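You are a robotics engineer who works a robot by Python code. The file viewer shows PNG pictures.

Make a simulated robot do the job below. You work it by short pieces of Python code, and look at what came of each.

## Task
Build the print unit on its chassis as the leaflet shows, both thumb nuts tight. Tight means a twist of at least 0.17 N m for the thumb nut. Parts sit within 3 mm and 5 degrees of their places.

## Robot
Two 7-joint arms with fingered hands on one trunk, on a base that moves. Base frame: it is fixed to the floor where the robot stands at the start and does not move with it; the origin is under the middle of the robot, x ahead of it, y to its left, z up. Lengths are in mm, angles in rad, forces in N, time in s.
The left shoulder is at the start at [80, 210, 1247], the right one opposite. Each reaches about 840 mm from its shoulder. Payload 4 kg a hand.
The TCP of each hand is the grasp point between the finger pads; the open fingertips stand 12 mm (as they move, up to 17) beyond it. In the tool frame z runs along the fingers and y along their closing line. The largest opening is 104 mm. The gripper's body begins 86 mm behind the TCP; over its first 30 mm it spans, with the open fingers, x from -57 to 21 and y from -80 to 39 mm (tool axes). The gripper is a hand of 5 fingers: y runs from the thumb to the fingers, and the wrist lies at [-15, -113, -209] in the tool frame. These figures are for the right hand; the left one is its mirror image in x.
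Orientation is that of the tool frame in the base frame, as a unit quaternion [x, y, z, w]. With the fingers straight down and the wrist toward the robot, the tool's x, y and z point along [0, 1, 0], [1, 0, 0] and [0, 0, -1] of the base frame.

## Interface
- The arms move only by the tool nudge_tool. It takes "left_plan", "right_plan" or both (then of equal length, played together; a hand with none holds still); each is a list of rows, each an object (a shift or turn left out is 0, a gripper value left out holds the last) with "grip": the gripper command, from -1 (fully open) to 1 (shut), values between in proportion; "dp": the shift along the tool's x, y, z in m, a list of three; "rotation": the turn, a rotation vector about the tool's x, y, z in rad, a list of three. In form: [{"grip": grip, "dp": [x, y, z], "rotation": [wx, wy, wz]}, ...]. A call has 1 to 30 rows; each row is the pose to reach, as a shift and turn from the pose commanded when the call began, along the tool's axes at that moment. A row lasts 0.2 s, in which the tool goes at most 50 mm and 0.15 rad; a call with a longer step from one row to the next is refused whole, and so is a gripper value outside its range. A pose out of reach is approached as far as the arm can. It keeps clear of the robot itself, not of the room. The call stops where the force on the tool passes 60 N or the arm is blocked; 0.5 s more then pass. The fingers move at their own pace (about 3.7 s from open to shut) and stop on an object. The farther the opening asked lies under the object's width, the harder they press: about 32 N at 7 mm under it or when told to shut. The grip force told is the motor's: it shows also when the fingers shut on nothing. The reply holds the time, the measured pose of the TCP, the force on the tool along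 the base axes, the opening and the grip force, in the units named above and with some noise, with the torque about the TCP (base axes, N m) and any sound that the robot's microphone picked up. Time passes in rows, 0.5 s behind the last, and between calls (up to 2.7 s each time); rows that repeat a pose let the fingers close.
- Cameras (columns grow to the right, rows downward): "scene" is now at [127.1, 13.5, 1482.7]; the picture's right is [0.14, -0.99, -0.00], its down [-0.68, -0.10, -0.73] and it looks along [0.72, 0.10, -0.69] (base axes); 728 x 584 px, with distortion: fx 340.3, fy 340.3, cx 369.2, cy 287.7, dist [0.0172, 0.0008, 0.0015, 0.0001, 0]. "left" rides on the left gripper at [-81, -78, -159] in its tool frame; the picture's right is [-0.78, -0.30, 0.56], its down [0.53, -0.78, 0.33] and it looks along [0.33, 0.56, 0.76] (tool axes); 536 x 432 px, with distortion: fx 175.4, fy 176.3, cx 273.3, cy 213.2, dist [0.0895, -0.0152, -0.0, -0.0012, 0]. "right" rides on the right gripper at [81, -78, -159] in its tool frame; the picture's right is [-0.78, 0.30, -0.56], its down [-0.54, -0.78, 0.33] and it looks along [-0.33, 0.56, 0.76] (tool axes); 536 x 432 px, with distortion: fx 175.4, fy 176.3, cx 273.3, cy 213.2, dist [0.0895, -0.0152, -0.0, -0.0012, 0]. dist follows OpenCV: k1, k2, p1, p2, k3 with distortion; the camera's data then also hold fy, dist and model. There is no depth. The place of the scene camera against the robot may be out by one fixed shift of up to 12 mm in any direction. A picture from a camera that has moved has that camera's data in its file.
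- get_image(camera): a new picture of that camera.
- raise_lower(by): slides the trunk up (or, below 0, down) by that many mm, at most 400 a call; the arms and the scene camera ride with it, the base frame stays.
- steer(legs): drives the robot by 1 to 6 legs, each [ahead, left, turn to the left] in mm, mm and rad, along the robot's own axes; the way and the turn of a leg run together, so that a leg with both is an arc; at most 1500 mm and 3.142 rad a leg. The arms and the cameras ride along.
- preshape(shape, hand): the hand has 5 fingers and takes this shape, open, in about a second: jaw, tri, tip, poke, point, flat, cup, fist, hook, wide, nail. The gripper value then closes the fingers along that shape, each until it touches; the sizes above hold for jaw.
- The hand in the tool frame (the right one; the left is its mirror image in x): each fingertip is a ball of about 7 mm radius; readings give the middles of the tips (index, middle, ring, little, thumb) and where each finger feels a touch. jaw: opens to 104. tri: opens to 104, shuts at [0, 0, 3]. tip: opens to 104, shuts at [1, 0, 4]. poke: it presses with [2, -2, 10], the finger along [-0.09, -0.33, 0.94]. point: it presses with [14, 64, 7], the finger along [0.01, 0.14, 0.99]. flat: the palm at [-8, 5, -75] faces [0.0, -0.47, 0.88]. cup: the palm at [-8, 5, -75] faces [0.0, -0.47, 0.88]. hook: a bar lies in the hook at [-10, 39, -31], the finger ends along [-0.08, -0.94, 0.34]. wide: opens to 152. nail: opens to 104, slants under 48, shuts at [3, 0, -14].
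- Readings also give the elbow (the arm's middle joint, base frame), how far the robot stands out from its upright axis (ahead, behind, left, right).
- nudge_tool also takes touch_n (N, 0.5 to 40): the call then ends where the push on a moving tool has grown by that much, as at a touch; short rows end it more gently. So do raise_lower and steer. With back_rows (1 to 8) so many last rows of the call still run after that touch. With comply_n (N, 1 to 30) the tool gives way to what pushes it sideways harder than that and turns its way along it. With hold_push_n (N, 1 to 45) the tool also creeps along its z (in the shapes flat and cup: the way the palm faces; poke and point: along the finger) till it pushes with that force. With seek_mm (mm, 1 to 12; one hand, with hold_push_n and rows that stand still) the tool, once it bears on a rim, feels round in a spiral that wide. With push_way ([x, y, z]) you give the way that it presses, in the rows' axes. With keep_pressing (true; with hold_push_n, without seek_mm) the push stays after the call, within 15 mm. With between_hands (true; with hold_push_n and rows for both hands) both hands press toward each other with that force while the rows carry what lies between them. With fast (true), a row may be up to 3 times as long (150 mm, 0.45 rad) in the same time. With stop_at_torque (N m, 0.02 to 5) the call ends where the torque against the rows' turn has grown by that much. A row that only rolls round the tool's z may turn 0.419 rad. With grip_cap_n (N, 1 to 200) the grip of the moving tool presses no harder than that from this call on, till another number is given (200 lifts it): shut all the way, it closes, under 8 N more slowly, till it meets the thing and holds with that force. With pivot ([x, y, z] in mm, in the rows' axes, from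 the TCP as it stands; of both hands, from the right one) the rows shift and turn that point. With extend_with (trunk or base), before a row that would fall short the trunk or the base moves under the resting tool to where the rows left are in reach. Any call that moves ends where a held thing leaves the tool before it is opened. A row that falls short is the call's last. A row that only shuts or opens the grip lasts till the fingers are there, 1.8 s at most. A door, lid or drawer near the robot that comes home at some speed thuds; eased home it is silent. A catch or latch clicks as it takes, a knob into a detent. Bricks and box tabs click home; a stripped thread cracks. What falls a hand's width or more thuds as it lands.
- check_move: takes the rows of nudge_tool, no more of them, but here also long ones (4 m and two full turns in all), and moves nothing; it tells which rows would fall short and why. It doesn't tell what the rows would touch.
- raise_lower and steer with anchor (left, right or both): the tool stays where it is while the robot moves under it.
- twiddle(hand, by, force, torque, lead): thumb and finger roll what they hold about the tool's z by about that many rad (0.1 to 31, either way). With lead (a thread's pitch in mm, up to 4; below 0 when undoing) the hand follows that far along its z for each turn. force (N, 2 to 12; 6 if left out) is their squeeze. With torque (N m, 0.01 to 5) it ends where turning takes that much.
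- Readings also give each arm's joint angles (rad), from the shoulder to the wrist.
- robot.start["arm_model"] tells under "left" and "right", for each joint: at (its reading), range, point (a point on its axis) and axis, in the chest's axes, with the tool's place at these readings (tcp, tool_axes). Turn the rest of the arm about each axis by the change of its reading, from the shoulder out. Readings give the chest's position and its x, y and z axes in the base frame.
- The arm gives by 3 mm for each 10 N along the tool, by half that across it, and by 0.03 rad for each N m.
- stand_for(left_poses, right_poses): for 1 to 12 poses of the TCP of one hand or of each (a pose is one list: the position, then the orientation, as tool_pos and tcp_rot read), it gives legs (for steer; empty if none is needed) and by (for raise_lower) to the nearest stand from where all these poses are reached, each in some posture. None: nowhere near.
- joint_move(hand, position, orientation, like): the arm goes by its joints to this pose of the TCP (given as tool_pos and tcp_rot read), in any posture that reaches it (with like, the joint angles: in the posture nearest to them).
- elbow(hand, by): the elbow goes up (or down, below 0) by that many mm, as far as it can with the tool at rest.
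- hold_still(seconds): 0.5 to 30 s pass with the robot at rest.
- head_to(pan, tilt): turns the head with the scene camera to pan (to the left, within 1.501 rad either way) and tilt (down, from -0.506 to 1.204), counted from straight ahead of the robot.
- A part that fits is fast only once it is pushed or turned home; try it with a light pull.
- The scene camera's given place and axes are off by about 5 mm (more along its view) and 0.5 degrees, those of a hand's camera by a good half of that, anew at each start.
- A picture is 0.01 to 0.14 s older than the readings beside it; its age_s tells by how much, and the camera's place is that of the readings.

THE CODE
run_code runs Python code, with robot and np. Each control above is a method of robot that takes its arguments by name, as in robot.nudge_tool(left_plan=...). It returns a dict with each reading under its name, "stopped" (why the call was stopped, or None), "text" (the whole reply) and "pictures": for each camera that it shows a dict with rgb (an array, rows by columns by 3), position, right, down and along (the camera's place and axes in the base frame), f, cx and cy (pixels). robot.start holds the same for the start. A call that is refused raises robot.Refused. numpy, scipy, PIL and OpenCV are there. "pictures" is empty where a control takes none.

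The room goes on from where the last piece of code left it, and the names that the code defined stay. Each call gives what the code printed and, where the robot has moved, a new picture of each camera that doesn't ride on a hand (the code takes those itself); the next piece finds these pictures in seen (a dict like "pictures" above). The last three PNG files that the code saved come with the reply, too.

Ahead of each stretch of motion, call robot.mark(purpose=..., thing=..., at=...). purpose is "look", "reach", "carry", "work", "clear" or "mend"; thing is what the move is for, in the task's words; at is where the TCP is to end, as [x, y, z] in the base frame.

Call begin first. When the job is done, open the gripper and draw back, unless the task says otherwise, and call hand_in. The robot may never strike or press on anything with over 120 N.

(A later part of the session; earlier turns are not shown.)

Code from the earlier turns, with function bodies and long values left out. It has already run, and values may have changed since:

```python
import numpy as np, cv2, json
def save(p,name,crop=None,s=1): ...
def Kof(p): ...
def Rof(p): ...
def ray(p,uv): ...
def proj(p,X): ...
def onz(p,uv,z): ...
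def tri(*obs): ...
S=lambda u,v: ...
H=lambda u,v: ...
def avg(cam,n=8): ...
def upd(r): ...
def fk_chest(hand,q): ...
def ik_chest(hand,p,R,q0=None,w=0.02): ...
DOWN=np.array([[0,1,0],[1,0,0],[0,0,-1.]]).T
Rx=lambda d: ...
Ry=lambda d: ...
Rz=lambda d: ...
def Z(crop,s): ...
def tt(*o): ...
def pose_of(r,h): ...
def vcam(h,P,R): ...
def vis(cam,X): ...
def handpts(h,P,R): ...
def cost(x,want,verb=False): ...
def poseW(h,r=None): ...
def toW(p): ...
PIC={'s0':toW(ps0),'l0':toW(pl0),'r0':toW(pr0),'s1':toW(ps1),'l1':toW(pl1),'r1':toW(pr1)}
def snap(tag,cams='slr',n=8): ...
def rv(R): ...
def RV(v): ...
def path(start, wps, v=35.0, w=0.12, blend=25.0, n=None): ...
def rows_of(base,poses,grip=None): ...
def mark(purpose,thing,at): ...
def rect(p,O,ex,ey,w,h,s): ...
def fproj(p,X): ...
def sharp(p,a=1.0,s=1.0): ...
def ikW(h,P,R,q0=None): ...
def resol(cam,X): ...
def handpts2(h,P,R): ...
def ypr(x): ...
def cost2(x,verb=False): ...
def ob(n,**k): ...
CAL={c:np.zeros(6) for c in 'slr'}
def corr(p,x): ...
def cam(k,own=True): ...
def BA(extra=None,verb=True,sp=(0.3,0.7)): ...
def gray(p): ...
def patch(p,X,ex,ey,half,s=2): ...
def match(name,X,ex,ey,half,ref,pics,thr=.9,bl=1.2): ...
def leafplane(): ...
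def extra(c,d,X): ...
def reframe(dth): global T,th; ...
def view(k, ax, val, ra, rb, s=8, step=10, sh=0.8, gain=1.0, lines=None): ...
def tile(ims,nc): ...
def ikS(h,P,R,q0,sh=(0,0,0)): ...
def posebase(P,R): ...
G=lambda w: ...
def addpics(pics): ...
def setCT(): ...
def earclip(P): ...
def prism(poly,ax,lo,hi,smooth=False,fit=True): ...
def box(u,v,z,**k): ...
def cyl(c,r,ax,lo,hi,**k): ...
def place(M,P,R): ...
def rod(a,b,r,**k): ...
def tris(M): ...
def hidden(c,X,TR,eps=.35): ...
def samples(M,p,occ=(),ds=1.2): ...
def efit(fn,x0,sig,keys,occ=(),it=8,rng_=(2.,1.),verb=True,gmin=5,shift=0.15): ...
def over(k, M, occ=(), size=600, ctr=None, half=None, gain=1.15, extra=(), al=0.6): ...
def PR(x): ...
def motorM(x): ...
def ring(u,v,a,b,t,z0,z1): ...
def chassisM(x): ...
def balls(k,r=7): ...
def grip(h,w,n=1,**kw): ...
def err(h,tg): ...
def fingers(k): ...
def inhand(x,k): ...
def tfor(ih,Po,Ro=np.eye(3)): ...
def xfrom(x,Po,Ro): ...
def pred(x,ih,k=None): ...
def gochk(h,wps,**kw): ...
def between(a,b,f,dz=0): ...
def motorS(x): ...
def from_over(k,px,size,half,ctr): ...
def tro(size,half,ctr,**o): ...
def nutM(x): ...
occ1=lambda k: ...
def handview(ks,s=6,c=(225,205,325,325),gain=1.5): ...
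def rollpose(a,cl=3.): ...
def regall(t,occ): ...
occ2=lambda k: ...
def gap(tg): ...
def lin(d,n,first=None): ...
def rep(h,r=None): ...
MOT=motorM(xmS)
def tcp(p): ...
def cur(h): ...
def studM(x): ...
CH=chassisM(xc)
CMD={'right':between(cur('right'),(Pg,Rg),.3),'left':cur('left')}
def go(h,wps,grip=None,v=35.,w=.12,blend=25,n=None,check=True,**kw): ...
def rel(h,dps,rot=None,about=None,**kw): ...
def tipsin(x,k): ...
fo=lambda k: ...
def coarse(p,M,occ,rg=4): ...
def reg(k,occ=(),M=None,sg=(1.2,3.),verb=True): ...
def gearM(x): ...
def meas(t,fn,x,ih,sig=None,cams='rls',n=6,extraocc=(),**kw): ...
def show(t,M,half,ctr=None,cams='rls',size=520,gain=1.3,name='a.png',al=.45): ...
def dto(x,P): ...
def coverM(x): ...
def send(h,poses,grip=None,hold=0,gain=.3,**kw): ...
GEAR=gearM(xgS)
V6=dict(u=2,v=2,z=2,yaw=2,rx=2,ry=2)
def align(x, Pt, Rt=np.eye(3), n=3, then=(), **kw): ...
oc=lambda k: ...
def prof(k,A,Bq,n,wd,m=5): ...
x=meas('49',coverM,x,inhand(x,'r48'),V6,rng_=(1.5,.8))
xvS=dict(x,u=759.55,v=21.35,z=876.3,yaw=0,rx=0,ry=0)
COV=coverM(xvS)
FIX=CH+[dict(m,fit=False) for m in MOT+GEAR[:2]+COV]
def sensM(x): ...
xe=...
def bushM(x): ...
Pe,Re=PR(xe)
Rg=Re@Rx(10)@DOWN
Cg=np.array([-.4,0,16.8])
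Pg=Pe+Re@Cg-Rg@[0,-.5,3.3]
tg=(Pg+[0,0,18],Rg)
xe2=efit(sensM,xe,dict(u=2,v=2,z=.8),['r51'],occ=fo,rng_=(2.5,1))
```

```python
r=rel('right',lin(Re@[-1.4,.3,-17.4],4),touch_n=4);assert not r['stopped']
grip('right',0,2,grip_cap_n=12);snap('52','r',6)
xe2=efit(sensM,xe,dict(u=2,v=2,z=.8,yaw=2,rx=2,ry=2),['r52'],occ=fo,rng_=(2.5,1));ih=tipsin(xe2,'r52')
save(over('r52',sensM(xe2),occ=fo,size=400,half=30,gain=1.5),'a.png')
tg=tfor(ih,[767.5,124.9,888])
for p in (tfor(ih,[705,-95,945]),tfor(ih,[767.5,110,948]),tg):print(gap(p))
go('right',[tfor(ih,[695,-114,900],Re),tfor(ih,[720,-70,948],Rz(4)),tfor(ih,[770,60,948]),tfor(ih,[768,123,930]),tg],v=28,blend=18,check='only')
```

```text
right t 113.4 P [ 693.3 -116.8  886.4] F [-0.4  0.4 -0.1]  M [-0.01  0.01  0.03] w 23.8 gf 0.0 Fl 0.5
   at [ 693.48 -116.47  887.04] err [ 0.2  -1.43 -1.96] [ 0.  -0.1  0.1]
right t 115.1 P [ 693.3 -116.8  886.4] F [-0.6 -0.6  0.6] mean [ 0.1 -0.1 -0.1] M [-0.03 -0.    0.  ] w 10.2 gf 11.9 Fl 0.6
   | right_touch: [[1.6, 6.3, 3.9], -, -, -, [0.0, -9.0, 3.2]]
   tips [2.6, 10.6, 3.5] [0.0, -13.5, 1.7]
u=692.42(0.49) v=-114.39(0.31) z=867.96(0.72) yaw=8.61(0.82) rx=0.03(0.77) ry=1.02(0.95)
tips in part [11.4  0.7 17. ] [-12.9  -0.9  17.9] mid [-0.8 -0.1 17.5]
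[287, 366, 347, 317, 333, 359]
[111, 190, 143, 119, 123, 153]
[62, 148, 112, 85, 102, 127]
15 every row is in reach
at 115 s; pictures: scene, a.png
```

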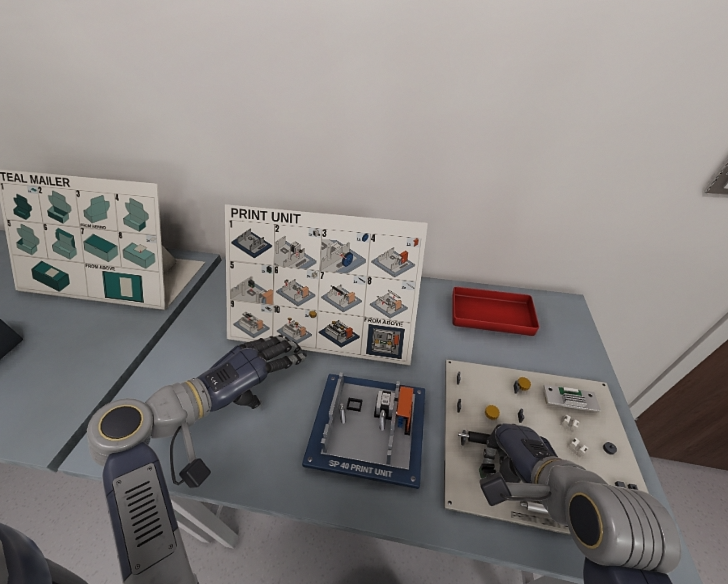

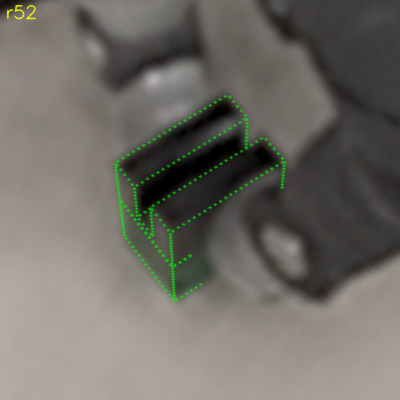

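```python
mark('carry','sensor',tfor(ih,[767.5,124.9,876])[0])
go('right',[tfor(ih,[694,-114,900],Rz(8)),tfor(ih,[720,-70,948],Rz(5)),tfor(ih,[770,70,948]),tfor(ih,[768,122,932]),tfor(ih,[767.5,124.9,887])],v=26,blend=16)
x=meas('53',sensM,xe2,ih,cams='rl',rng_=(2.5,1));ih=tipsin(x,'r53');show('53',sensM(x),30,[765,125,892],'rl',gain=1.7)
```

```text
right t 118.8 P [768.3 124.  904. ] F [-0.5 -0.5  0.6]  M [ 0.02  0.   -0.03] w 9.1 gf 12.1 Fl 0.6
   | right_touch: [[1.9, 6.1, 4.7], -, -, -, [1.2, -8.0, 2.7]]
   at [768.79 124.57 904.58] err [ 0.73  1.55 -2.25] [-0.1  0.   0.2]
reg r53 [ 0.71 -0.58 -2.04]; reg l53 [-1.44 -0.04 -0.65]; pred u=769.40 v=126.52 z=883.56 yaw=0.19 rx=0.22 ry=-0.02
u=768.89(0.57) v=128.67(0.42) z=884.58(0.40) yaw=-2.51(0.89) rx=1.69(1.07) ry=1.54(1.26)
tips in part [11.5 -0.5 16.4] [-12.4  -1.   15.8] mid [-0.5 -0.7 16.1]
at 119 s; pictures: scene, a.png
```

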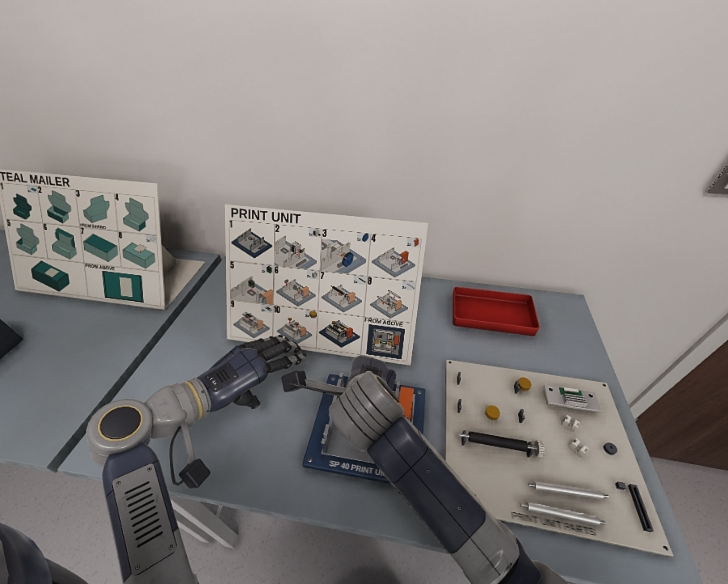

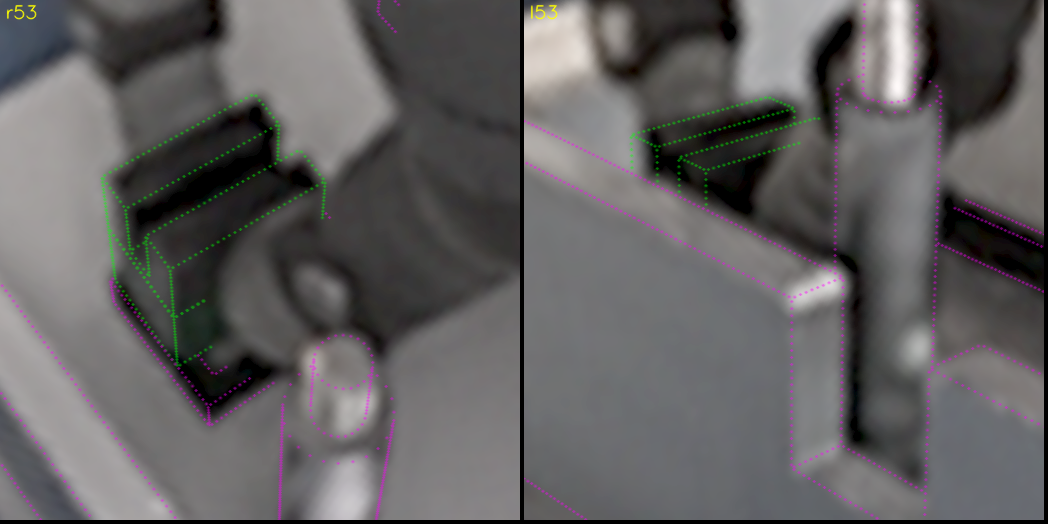

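```python
align(x,[767.5,124.9,883.8],touch_n=3)
x=meas('54',sensM,x,ih,cams='rl');ih=tipsin(x,'r54');show('54',sensM(x),24,[765,125,890],'rl',gain=1.9,al=.35)
```

```text
right t 119.9 P [767.  120.5 904.6] F [-0.6  0.2  0.6]  M [-0.01 -0.02  0.03] w 9.8 gf 11.9 Fl 0.9
   | right_touch: [[1.9, 7.2, 4.0], -, -, -, [0.9, -6.5, 3.9]]
   at [767.1  120.04 905.45] err [ 0.56 -0.26 -0.06] [ 0.   0.  -0.3]
reg r54 [ 0.64  0.09 -2.27]; reg l54 [-1.38 -0.01 -0.55]; pred u=767.04 v=123.19 z=885.26 yaw=-0.36 rx=0.03 ry=0.19
u=765.59(0.50) v=122.52(0.31) z=886.26(0.38) yaw=-1.83(1.00) rx=-1.89(0.80) ry=2.41(1.08)
tips in part [12.3  0.  15.8] [-11.6  -2.8  12.9] mid [ 0.4 -1.4 14.4]
at 120 s; pictures: scene, a.png
```

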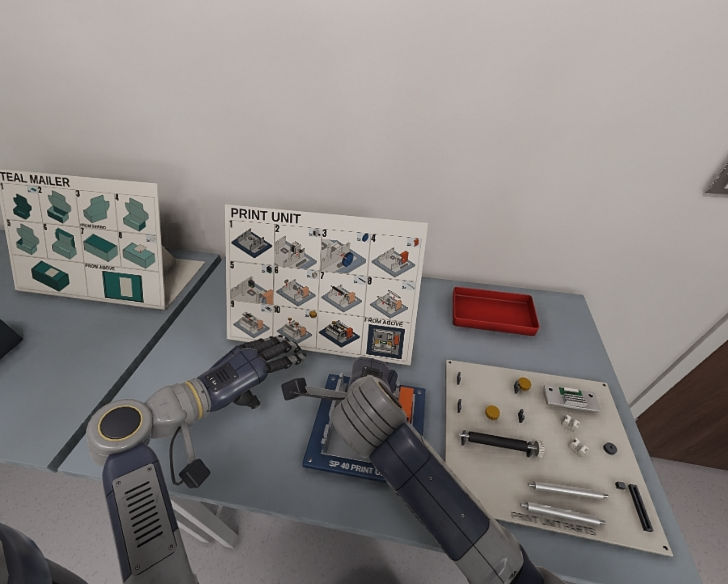

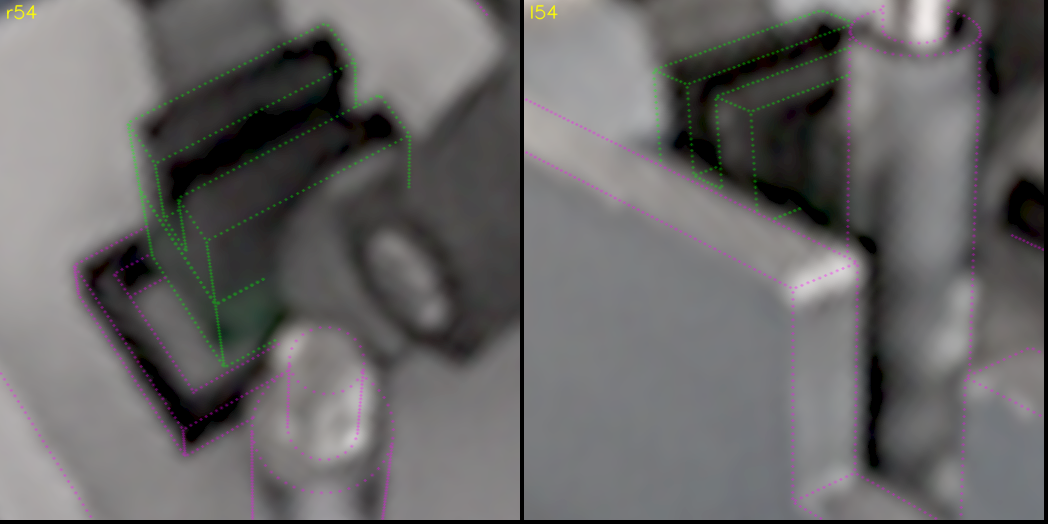

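```python
save(handview(['r52','r53','r54'],10,(250,220,295,275),1.8),'a.png')
def virt(k,t_from,t_to):
    # picture k as seen had the hand (with its part) stood as in t_to
    (P1,R1),(P2,R2)=tcp('r'+t_from),tcp('r'+t_to);Q=R2@R1.T;p=cam(k);q=dict(p);q['position']=P2+Q@(p['position']-P1)
    for a in('right','down','along'):q[a]=Q@p[a]
    PIC['v'+k]=q;return 'v'+k,place(fo(k)+FIX,P2-Q@P1,Q)
CAL['v']=np.zeros(6)
def joint(fn,x,ts,cams='rl',sig=None,**kw):
    O=dict(virt(c+t,t,ts[-1]) for t in ts for c in cams)
    y=efit(fn,x,sig or dict(u=1.5,v=1.5,z=1.5,yaw=2,rx=2,ry=2),list(O),occ=lambda k:O[k],**kw)
    for k in O:del PIC[k]
    return y
x=joint(sensM,dict(x,u=766.3,v=122.9,z=885.7,yaw=-1.1,rx=-.9,ry=1.3),['53','54'],shift=.3,rng_=(1.2,.8),gmin=3)
```

```text
u=766.12(0.48) v=122.55(0.32) z=885.77(0.42) yaw=-1.50(0.68) rx=-1.90(0.58) ry=1.91(0.84)
at 120 s; pictures: a.png
```

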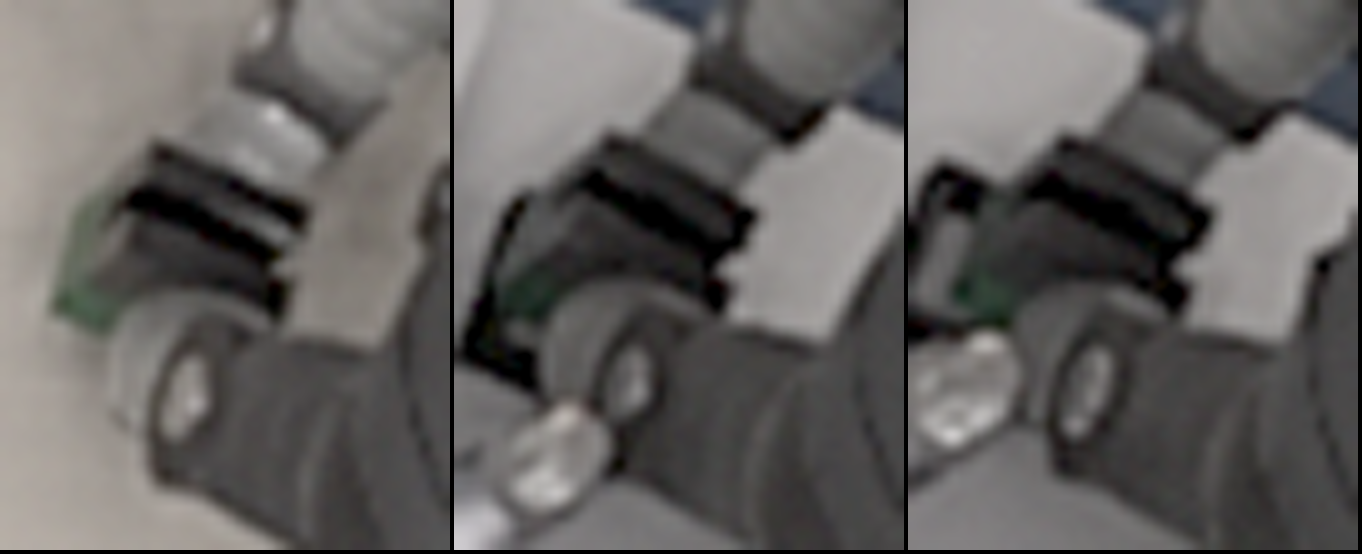

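```python
x.update(u=766.2,v=122.7,z=885.7,yaw=-1.3,rx=-1.2,ry=1.2);ih=inhand(x,'r54')
mark('work','sensor',tfor(ih,[767.5,124.9,876])[0])
align(x,[767.5,124.9,884.2],then=[[0,0,-z] for z in(.8,1.6,2.4,3.2,4,5,6,7,8)],touch_n=3)
x=meas('55',sensM,x,ih,cams='rl',rng_=(1.5,.8),gmin=3);show('55',sensM(x),24,[765,125,888],'rl',size=450,gain=1.9,al=.35)
```

```text
right t 122.8 P [767.3 122.  897.3] F [-0.2 -0.3  0.6]  M [0.01 0.01 0.01] w 9.8 gf 12.1 Fl 1.1
   | right_touch: [[2.2, 7.1, 4.2], -, -, -, [0.6, -6.6, 3.2]]
   at [767.35 122.21 896.9 ] err [-0.35  0.15  0.94] [ 0.   0.2 -0. ]
reg r55 [ 0.41 -0.68 -0.78]; reg l55 [-1.4   0.08 -0.51]; pred u=766.60 v=125.19 z=877.48 yaw=0.09 rx=0.07 ry=-0.07
u=766.49(0.62) v=125.04(0.54) z=877.79(0.43) yaw=0.59(1.24) rx=-0.38(1.46) ry=0.43(1.32)
at 123 s; pictures: scene, a.png
```

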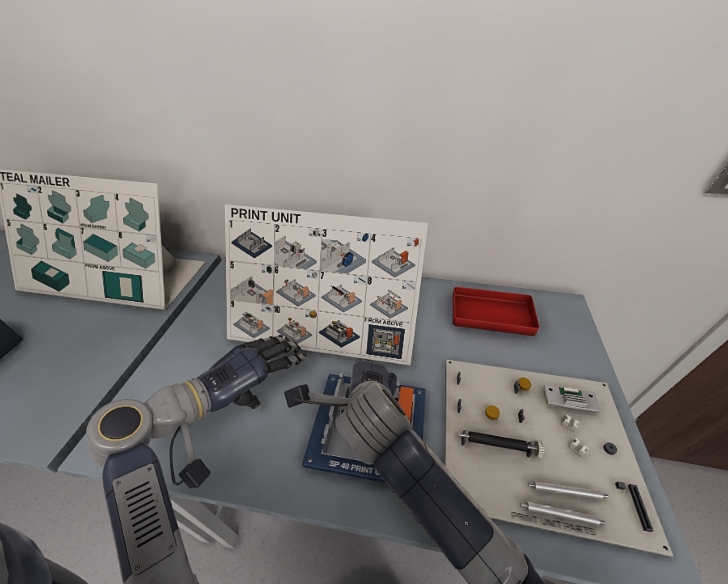

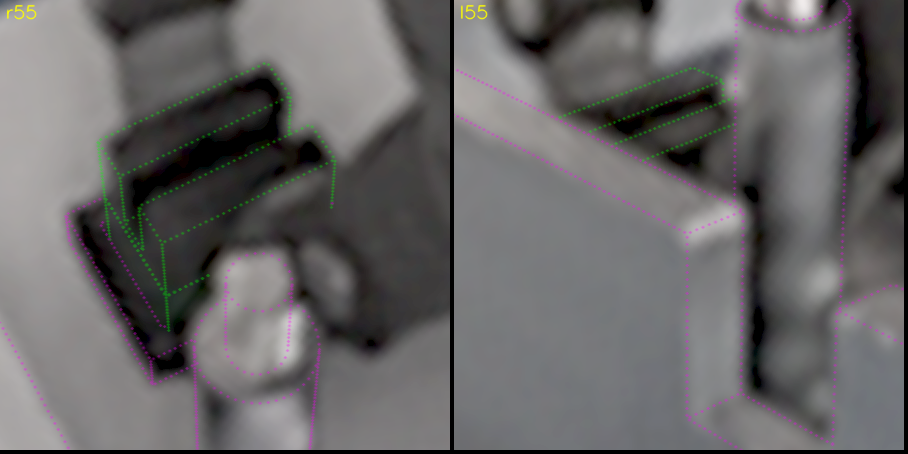

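```python
r=rel('right',lin([0,0,-4.5],5),hold=1,touch_n=9)
BS=dict(u=3,v=3,yaw=8,a=1,b=1,H=2,w=1,s=2,gi=1,gw=1);ks=['s4','s7','r7','r8','r9','r26','r29']
xb1=efit(bushM,dict(u=758,v=-268,z=868.4,yaw=55,a=11.5,b=6,H=19,w=3.3,s=8,gi=8.4,gw=3.4),BS,ks,rng_=(3.5,1),it=12,gmin=4,shift=.5)
xb2=efit(bushM,dict(xb1,u=800,v=-266.5,yaw=66),BS,ks,rng_=(3.5,1),it=12,gmin=4,shift=.5)
save(tile([over(k,bushM(x_),size=300,half=20,gain=1.2) for x_ in(xb1,xb2) for k in('s7','r7','r8','r26')],4),'a.png')
```

```text
right t 124.2 P [768.8 121.2 894.7] F [-1.1  0.3  4.8]  M [ 0.02  0.04 -0.01] w 9.9 gf 11.8 Fl 0.6
   | right_touch: [[2.6, 7.1, 4.3], -, -, -, [0.5, -6.9, 3.4]]
   | heard: snap
   at [768.91 121.81 894.48] err [ 1.31 -0.3   2.75] [ 0.1 -0.  -0.1]
u=758.28(0.19) v=-269.60(0.15) yaw=48.42(0.22) a=10.88(0.05) b=6.47(0.04) H=19.22(0.18) w=3.25(0.05) s=8.40(0.25) gi=8.17(0.06) gw=3.22(0.06)
u=800.96(0.21) v=-267.29(0.16) yaw=62.08(0.23) a=10.76(0.04) b=6.58(0.05) H=19.21(0.17) w=3.34(0.04) s=8.37(0.24) gi=8.15(0.06) gw=3.12(0.07)
at 124 s; pictures: scene, a.png
```

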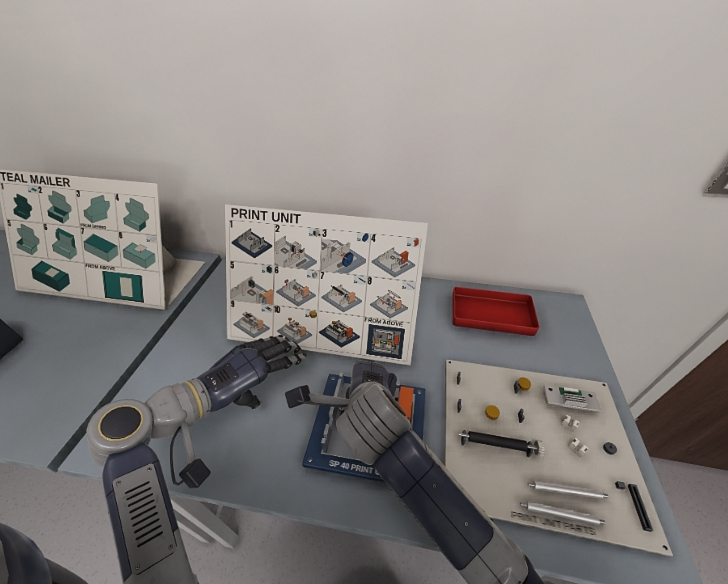

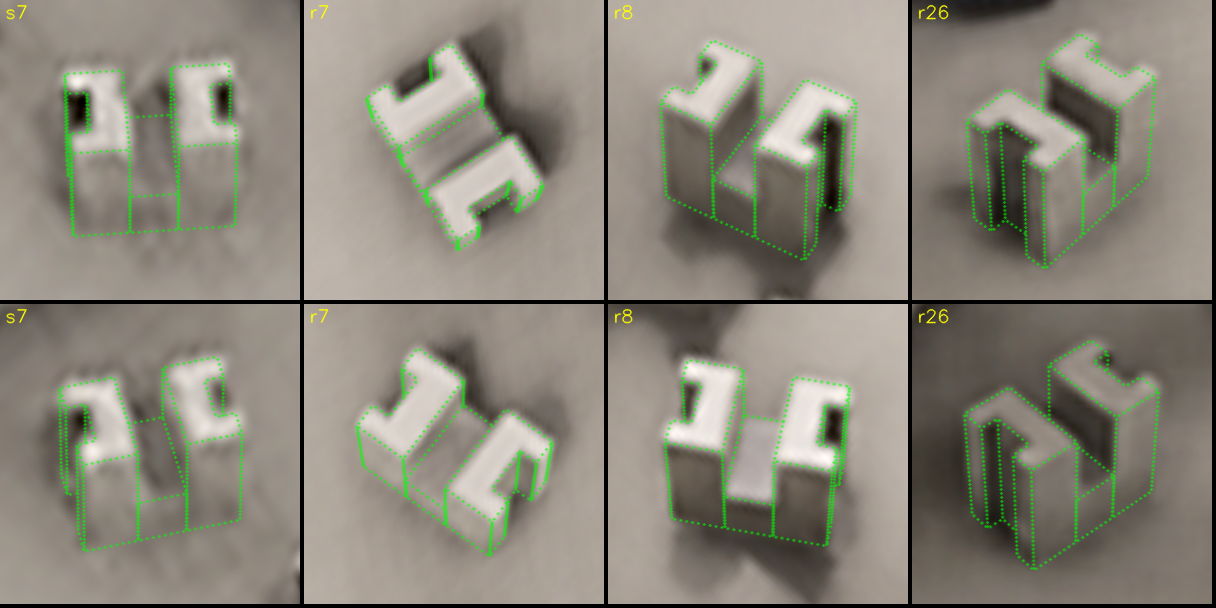

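```python
mark('clear','sensor',[767,120,960])
rel('right',lin([0,0,3],2),grip=G(20),hold=2)
rel('right',[[0,0,3],[0,0,10],[0,0,21],[0,0,34]]);snap('56','rl',6)
xeS=dict(x,u=767.5,v=124.9,z=876.1,yaw=0,rx=0,ry=0);regall('56',lambda k:fingers(k)+sensM(xeS));efit(sensM,xeS,V6,['r56','l56'],occ=oc,rng_=(1.5,.8))
SEN=sensM(xeS);FIX=FIX+[dict(m,fit=False) for m in SEN]
for q in(xb1,xb2):q.update(a=10.9,b=6.5,H=19.1,w=3.3,s=8.4,gi=8.2,gw=3.3,rx=0,ry=0)
def bushgrasp(xb):
    Pb,Rb=PR(xb);Rg=Rb@Rz(90)@Rx(-15)@DOWN;return Pb+Rb@[0,0,12.8]-Rg@[1.0,-.8,3.3],Rg
Pg,Rg=bushgrasp(xb1);tg=(Pg+[0,0,20],Rg);c0=CMD['right'];up=(c0[0]+[0,-3,38],c0[1])
mark('reach','bushing',Pg)
go('right',[up,between(up,tg,.45,35),(Pg+[0,0,42],between(up,tg,.95)[1]),tg],grip=G(23),v=38,w=.13,blend=20);snap('57','sr',6)
xq=efit(bushM,xb1,dict(u=2,v=2,z=.8),['r57'],occ=fo,rng_=(2.5,1),gmin=3);ih=tipsin(xq,'r57')
save(tile([over('r56',SEN,occ=fo,size=400,half=25,gain=1.6)]+[over(k,bushM(x_),extra=balls(k),size=400,half=36,gain=1.2,ctr=Pg+[0,0,5]) for k,x_ in(('r57',xq),('s57',xb1))],3),'a.png')
```

```text
right t 125.5 P [768.7 121.3 894.2] F [ 0.2  0.6 -0.3] mean [-0.  -0.4  0.3] M [0.02 0.   0.  ] w 21.4 gf 0.1 Fl 0.6
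   at [768.45 121.98 894.  ] err [ 0.86 -0.13 -0.73] [-0.   0.1 -0. ]
right t 126.8 P [769.8 123.1 929.5] F [0.8 0.4 0.5]  M [ 0.   -0.05  0.01] w 20.3 gf 0.2 Fl 0.8
   at [769.55 122.56 929.4 ] err [1.7  0.49 0.88] [-0.  0.  0.]
reg r56 [-0.31  0.2  -1.28]; reg l56 [-1.46  0.02 -0.62]; u=767.23(0.58) v=125.57(0.58) z=876.54(0.45) yaw=0.37(1.26) rx=0.22(1.36) ry=-0.54(1.41)
right t 132.3 P [ 755.1 -270.2  904.9] F [-0.   0.2  0. ]  M [ 0.01 -0.02 -0.02] w 22.0 gf 0.1 Fl 1.3
   at [ 755.26 -270.53  904.95] err [-2.5  -1.55  0.3 ] [ 0.   0.2 -0.1]
u=758.35(0.22) v=-268.77(0.71) z=868.31(0.70)
tips in part [-2.3 18.4 33. ] [ -2.9 -19.4  33.6] mid [-2.6 -0.5 33.3]
at 132 s; pictures: scene, a.png
```

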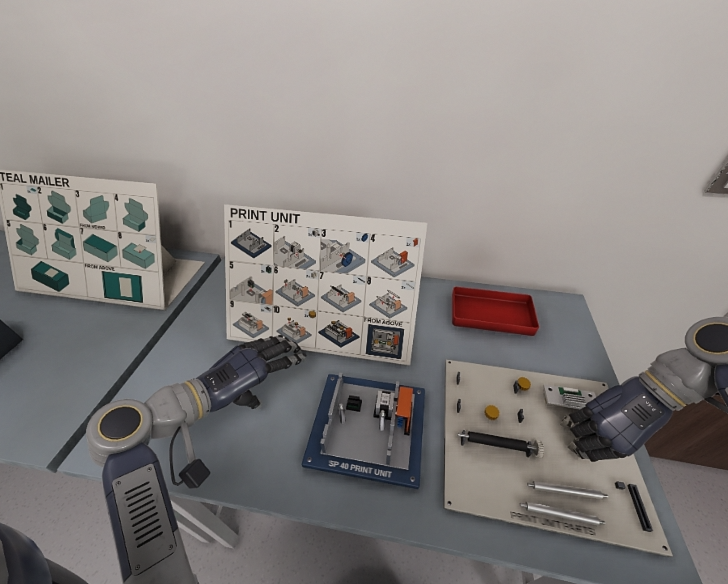

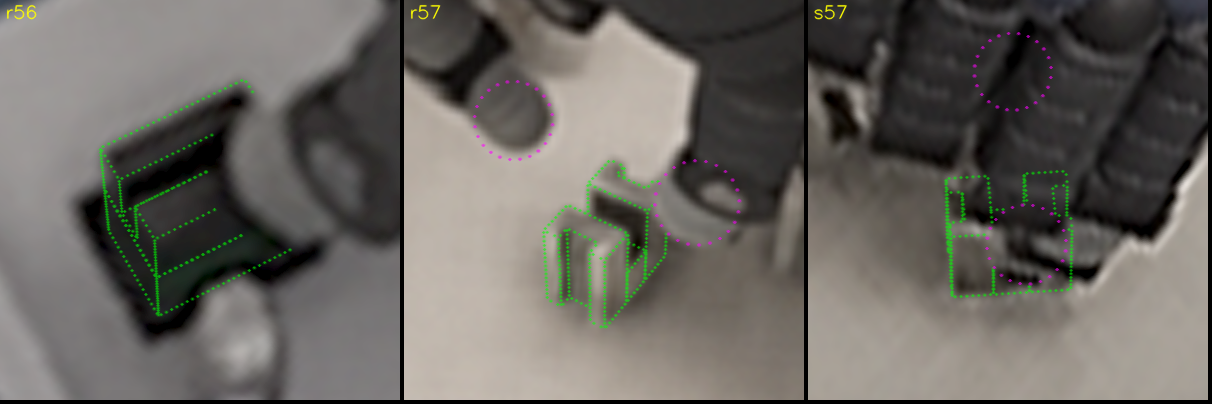

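```python
Rb=PR(xb1)[1]
r=rel('right',[Rb@q for q in([2,.1,-4],[3,.2,-10],[3,.2,-16],[3,.2,-20.4])],touch_n=4);assert not r['stopped']
grip('right',0,2,grip_cap_n=11);snap('58','r',6)
xq=efit(bushM,xb1,dict(u=2,v=2,z=.8,yaw=3,rx=2,ry=2),['r58'],occ=fo,rng_=(2.5,1),gmin=3);ih=tipsin(xq,'r58')
save(over('r58',bushM(xq),occ=fo,size=450,half=28,gain=1.3),'a.png')
```

```text
right t 133.6 P [ 759.  -268.6  885.1] F [-0.2 -0.6 -0.8]  M [-0.02 -0.02  0.  ] w 22.0 gf 0.0 Fl 0.9
   at [ 758.16 -268.2   885.04] err [-0.69 -1.13  0.7 ] [ 0.   0.1 -0.1]
right t 135.3 P [ 758.9 -268.5  885.1] F [-0.2  0.8 -0.4] mean [-0.1  0.   0.1] M [ 0.03 -0.02  0.03] w 8.9 gf 11.1 Fl 0.9
   | right_touch: [[-0.2, 6.9, 3.6], -, -, -, [-0.5, -5.7, 3.0]]
   tips [0.6, 11.1, 4.3] [0.1, -10.6, 2.2]
u=758.47(0.31) v=-266.57(0.88) z=868.75(0.69) yaw=49.83(0.87) rx=-2.02(1.25) ry=-1.91(0.84)
tips in part [-0.9 10.7 12.6] [ -1.5 -11.1  13.7] mid [-1.2 -0.2 13.1]
at 135 s; pictures: scene, a.png
```

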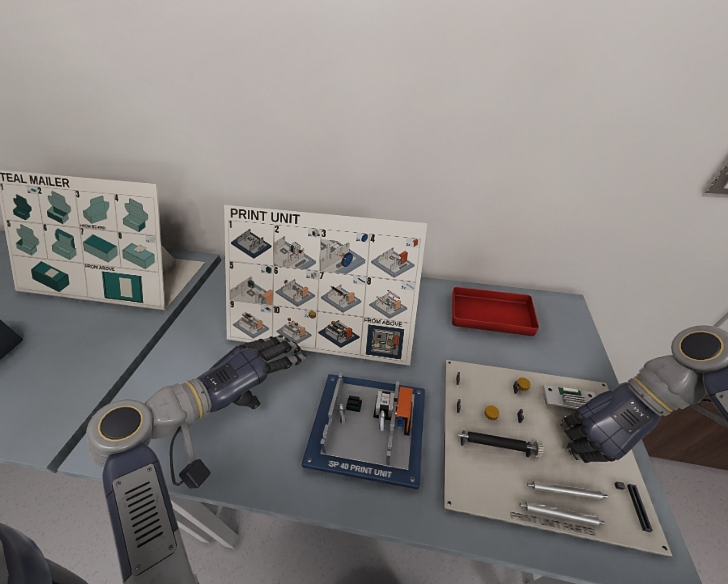

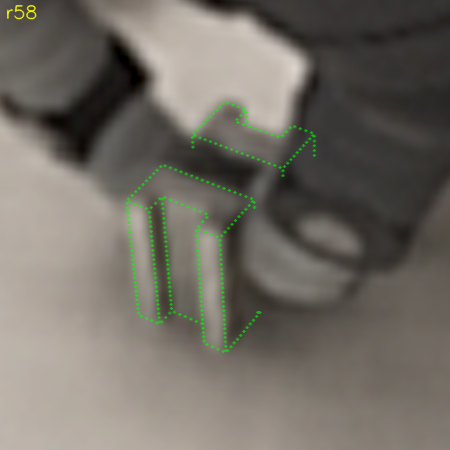

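```python
mark('carry','bushing',tfor(ih,[715.1,48,897.4])[0])
go('right',[tfor(ih,[758,-266,905],Rz(49)),tfor(ih,[745,-215,928],Rz(40)),tfor(ih,[713,20,930],Rz(2)),tfor(ih,[715.1,48,926]),tfor(ih,[715.1,48,920.5])],v=30,blend=14)
x=meas('59',bushM,xq,ih,cams='rls',rng_=(2.5,1),gmin=3);ih=tipsin(x,'r59');show('59',bushM(x),28,[715,48,920],'rls',size=480,gain=1.3)
```

```text
right t 139.1 P [715.1  48.2 937.1] F [0.1 0.2 0. ]  M [ 0.04 -0.01  0.04] w 8.9 gf 11.4 Fl 1.0
   | right_touch: [[-0.3, 7.1, 4.8], -, -, -, [-0.5, -6.1, 3.1]]
   at [714.72  48.42 937.34] err [1.34 1.03 0.49] [-0.   0.   0.1]
reg r59 [ 0.   -0.73 -1.38]; reg l59 [-1.6   1.79 -1.61]; reg s59 [ 0.02 -0.37 -0.08]; pred u=716.11 v=48.58 z=919.92 yaw=0.16 rx=-0.01 ry=0.09
u=715.28(0.14) v=47.58(0.21) z=921.21(0.18) yaw=0.55(0.53) rx=-1.84(0.61) ry=-0.36(0.48)
tips in part [ 0.1 11.3 11.7] [ -0.7 -10.5  12. ] mid [-0.3  0.4 11.9]
at 139 s; pictures: scene, a.png
```

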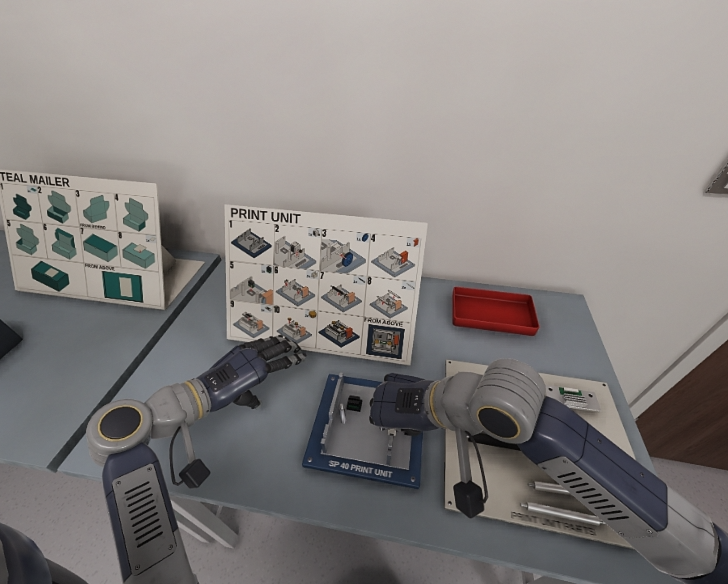

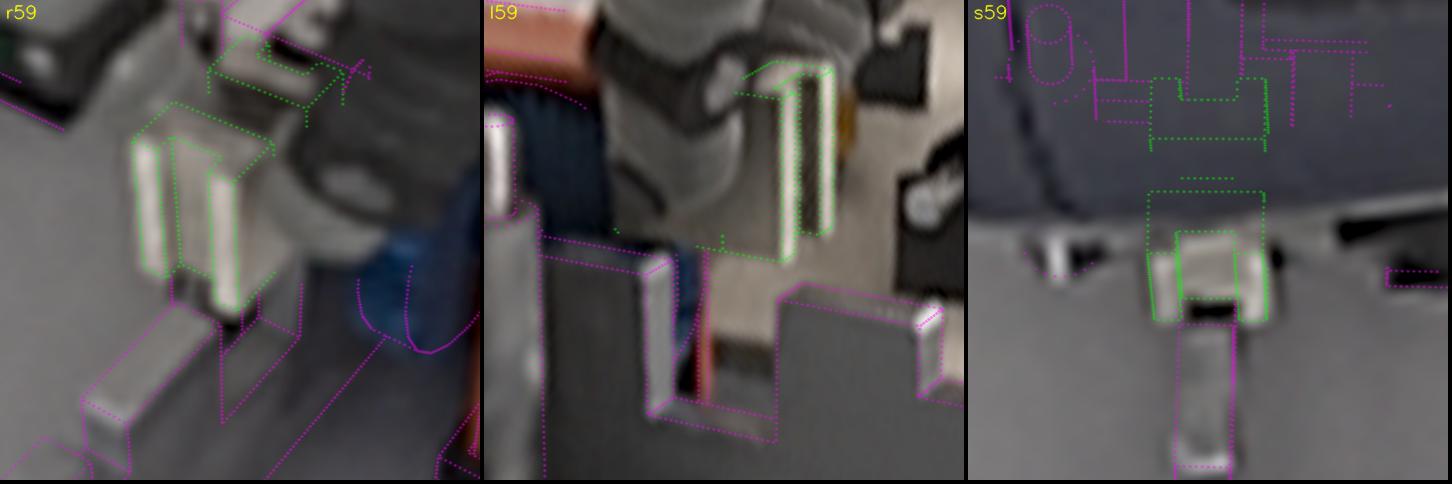

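```python
mark('work','bushing',tfor(ih,[715.1,48,897.4])[0])
align(x,[715.1,48,917.5],then=[[0,0,-z] for z in(.8,1.6,2.4,3.2,4,5,6.5,8)],touch_n=3)
x=meas('60',bushM,x,ih,cams='rls',rng_=(1.8,.9),gmin=3);show('60',bushM(x),24,[715,48,915],'rls',size=420,gain=1.3)
```

```text
right t 141.2 P [713.8  47.9 932.5] F [ 1.1 -0.4  0.3]  M [ 0.   -0.02 -0.01] w 9.2 gf 11.4 Fl 1.0
   | right_touch: [[0.4, 7.2, 4.1], -, -, -, [0.9, -5.7, 3.5]]
   | stopped in row 8 (right hand): the force on the tool changed by as much as was asked; the commanded pose now lies on the row's line, as far along as the tool got
   at [713.32  47.82 932.58] err [-0.38  0.17  7.28] [-0.1  0.1  0.1]
reg r60 [ 0.27  0.03 -1.27]; reg l60 [-1.58  1.61 -1.71]; reg s60 [ 0.12 -0.36 -0.18]; pred u=713.89 v=47.93 z=916.37 yaw=-0.01 rx=-0.04 ry=-0.02
u=713.92(0.14) v=47.90(0.21) z=916.61(0.17) yaw=0.24(0.46) rx=0.31(0.62) ry=-3.15(0.46)
at 141 s; pictures: scene, a.png
```

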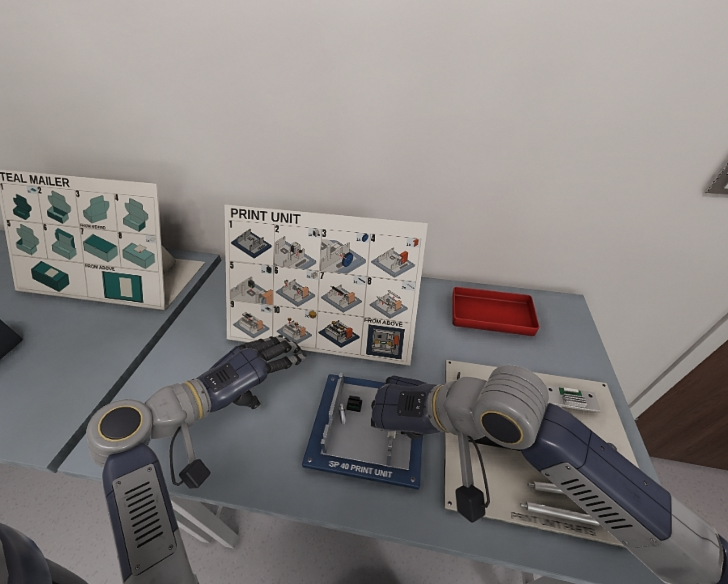

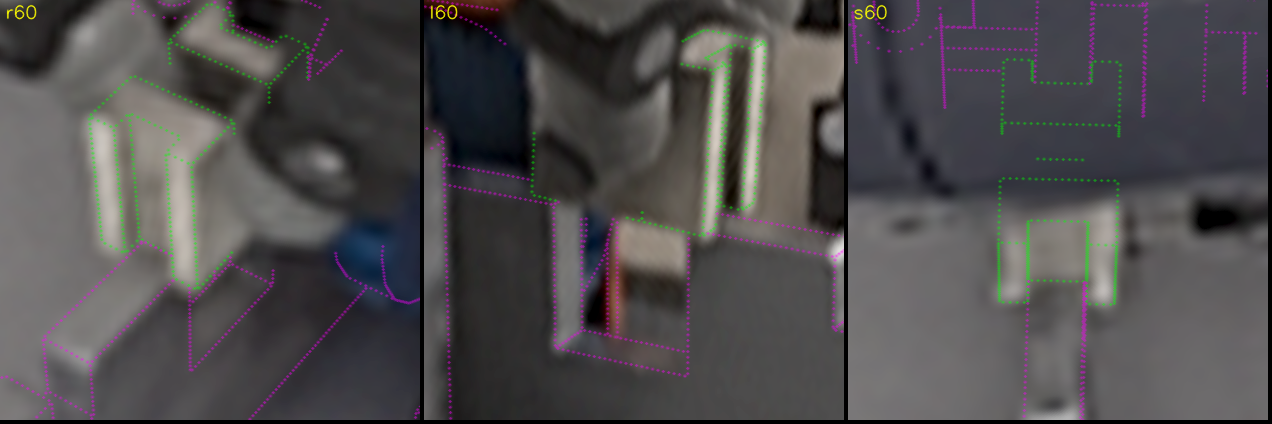

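```python
def feel(x,Pt,Rt=np.eye(3),n=4,wig=(),push=1.5):
    Po,Ro=PR(x);P,R=CMD['right'];c=Po+P-cur('right')[0];w=rv(Rt@Ro.T);d=np.array(Pt,float)-Po;d[2]=0;ps=[]
    for i in range(1,n+1):Q=RV(w*i/n);ps.append((c+Q@(P-c)+d*i/n,Q@R))
    e=ps[-1];c=c+d;ps+=[(c+Rz(t[2])@(e[0]-c)+[t[0],t[1],0],Rz(t[2])@e[1]) for t in wig]
    return send('right',ps,hold_push_n=push,way=[0,0,-1])
ih=inhand(x,'r60')
feel(x,[715.1,48,0],wig=[(.2,0,0),(.2,0,0),(0,0,0),(0,0,0)])
x=meas('61',bushM,x,ih,cams='rls',rng_=(1.8,.9),gmin=3);show('61',bushM(x),24,[715,48,915],'rls',size=420,gain=1.3)
```

```text
right t 143.1 P [716.4  47.7 931.1] F [1.2 0.8 1.9]  M [-0.06 -0.01 -0.01] w 7.8 gf 5.3 Fl 1.2
   | right_touch: [[1.5, 7.4, 4.4], -, -, -, [-0.2, -5.5, 3.5]]
   at [715.14  48.02 930.97] err [-0.18  0.02 -1.63] [-0.1 -0.1 -0.1]
reg r61 [ 0.77 -0.49 -0.62]; reg l61 [-1.52  1.77 -1.65]; reg s61 [ 0.02 -0.31 -0.16]; pred u=714.68 v=47.78 z=915.37 yaw=-0.07 rx=-0.20 ry=-0.03
u=712.81(0.15) v=48.15(0.21) z=915.21(0.17) yaw=-3.82(0.50) rx=3.31(0.60) ry=9.42(0.52)
at 143 s; pictures: scene, a.png
```

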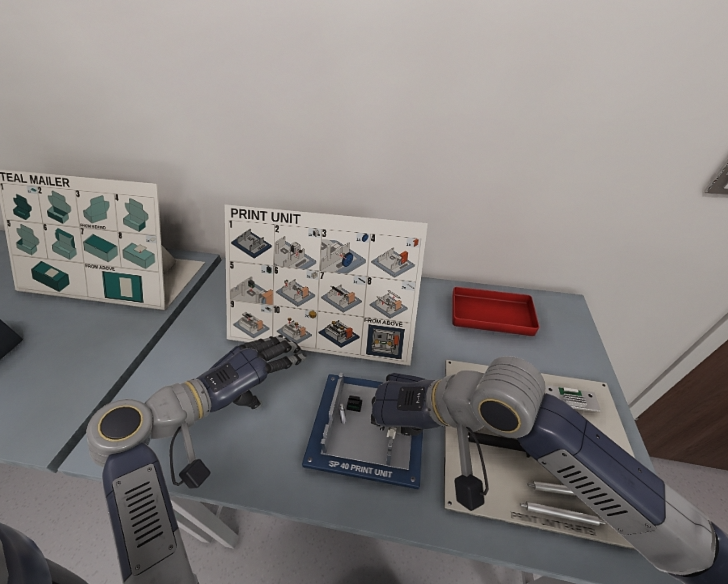

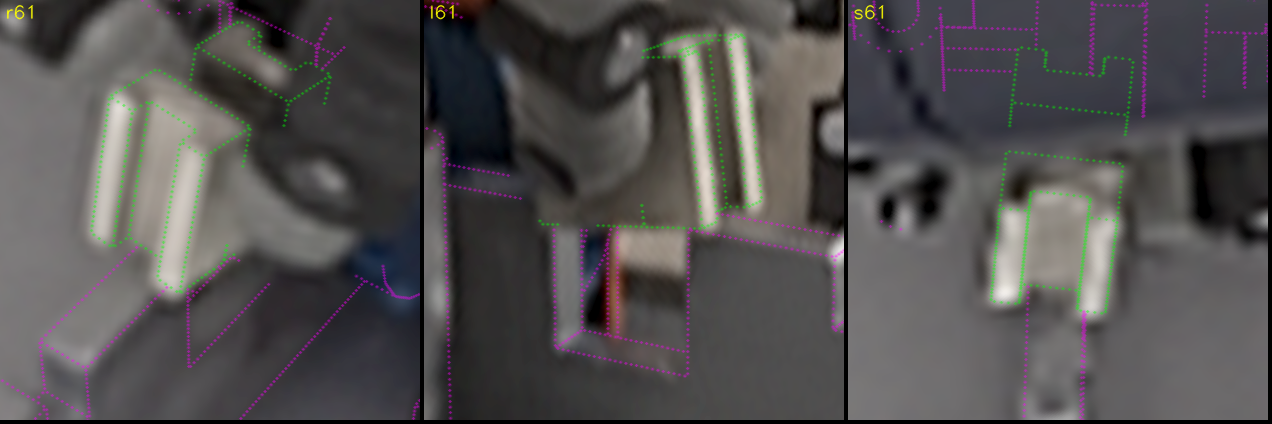

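```python
ih=inhand(x,'r61');P,R=CMD['right']
rel('right',[[0,0,1.2],[0,0,2.2],[0,0,2.7]],rot=[0,-7.5,0],about=P+R@[0,0,3.3])
x=meas('62',bushM,x,ih,cams='rls',rng_=(2.2,.9),gmin=3,it=10);ih=tipsin(x,'r62');show('62',bushM(x),24,[715,48,918],'rls',size=420,gain=1.3)
```

```text
right t 144.1 P [714.   49.2 932.7] F [ 0.3 -1.  -0.1]  M [ 0.01 -0.01  0.  ] w 8.3 gf 4.9 Fl 0.9
   | right_touch: [[0.4, 7.0, 4.0], -, -, -, [0.0, -5.6, 4.5]]
   at [713.56  48.81 932.71] err [-1.16  0.78 -0.84] [0.4 0.1 0.1]
reg r62 [ 0.24 -0.16 -0.31]; reg l62 [-1.62  1.58 -1.68]; reg s62 [ 0.   -0.41 -0.15]; pred u=713.48 v=48.67 z=917.31 yaw=-3.51 rx=3.69 ry=1.95
u=714.27(0.14) v=48.69(0.22) z=917.07(0.18) yaw=-2.54(0.52) rx=2.53(0.66) ry=-0.56(0.52)
tips in part [-0.7 12.2 12. ] [  0.1 -11.3  11.4] mid [-0.3  0.4 11.7]
at 144 s; pictures: scene, a.png
```

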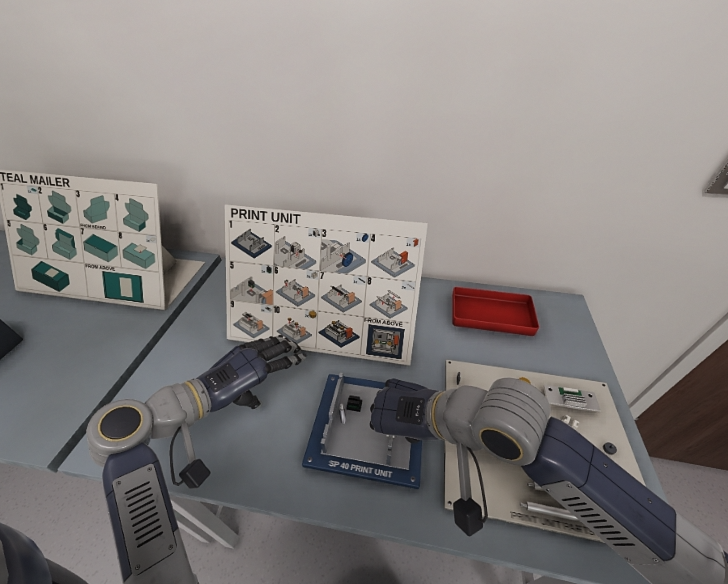

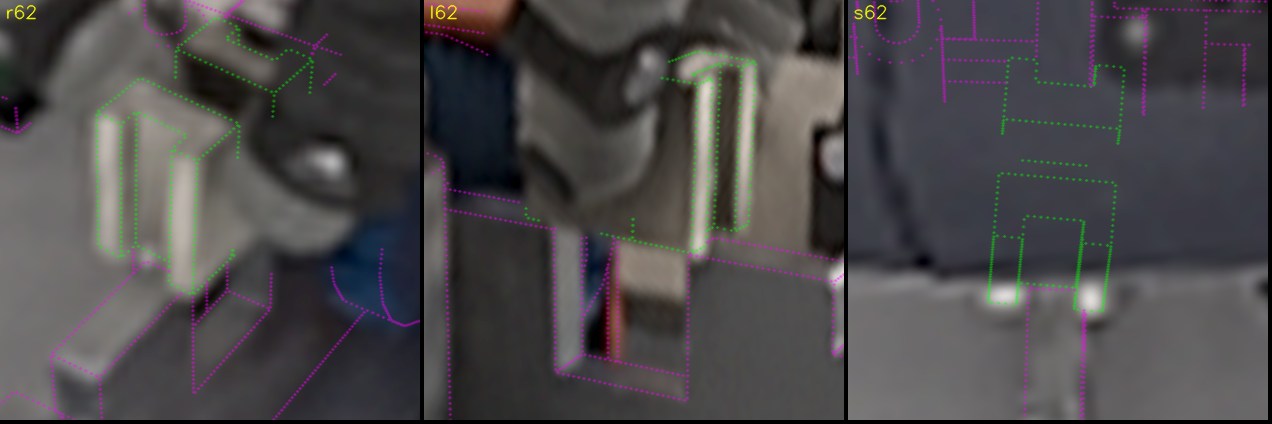

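```python
align(x,[715.1,48,916.7],n=2)
x=meas('63',bushM,x,ih,cams='rls',rng_=(1.5,.8),gmin=3);ih=tipsin(x,'r63');show('63',bushM(x),18,[713,48,918],'rls',size=480,gain=1.3,al=.35)
```

```text
right t 145.0 P [716.5  49.1 932. ] F [0.3 0.  0.3]  M [0.02 0.   0.02] w 8.3 gf 4.6 Fl 0.4
   | right_touch: [[-0.4, 7.0, 4.1], -, -, -, [0.3, -6.5, 3.5]]
   at [715.3   48.86 931.54] err [-0.05  0.64 -1.4 ] [-0.1  0.1 -0. ]
reg r63 [ 0.83 -0.28  0.66]; reg l63 [-1.53  1.69 -1.67]; reg s63 [ 0.18 -0.32 -0.18]; pred u=715.66 v=47.95 z=916.37 yaw=-0.10 rx=-0.38 ry=0.07
u=715.71(0.15) v=47.95(0.22) z=916.39(0.18) yaw=-0.27(0.52) rx=-0.49(0.67) ry=-0.28(0.51)
tips in part [-0.7 12.2 12. ] [  0.1 -11.3  11.3] mid [-0.3  0.4 11.7]
at 145 s; pictures: scene, a.png
```

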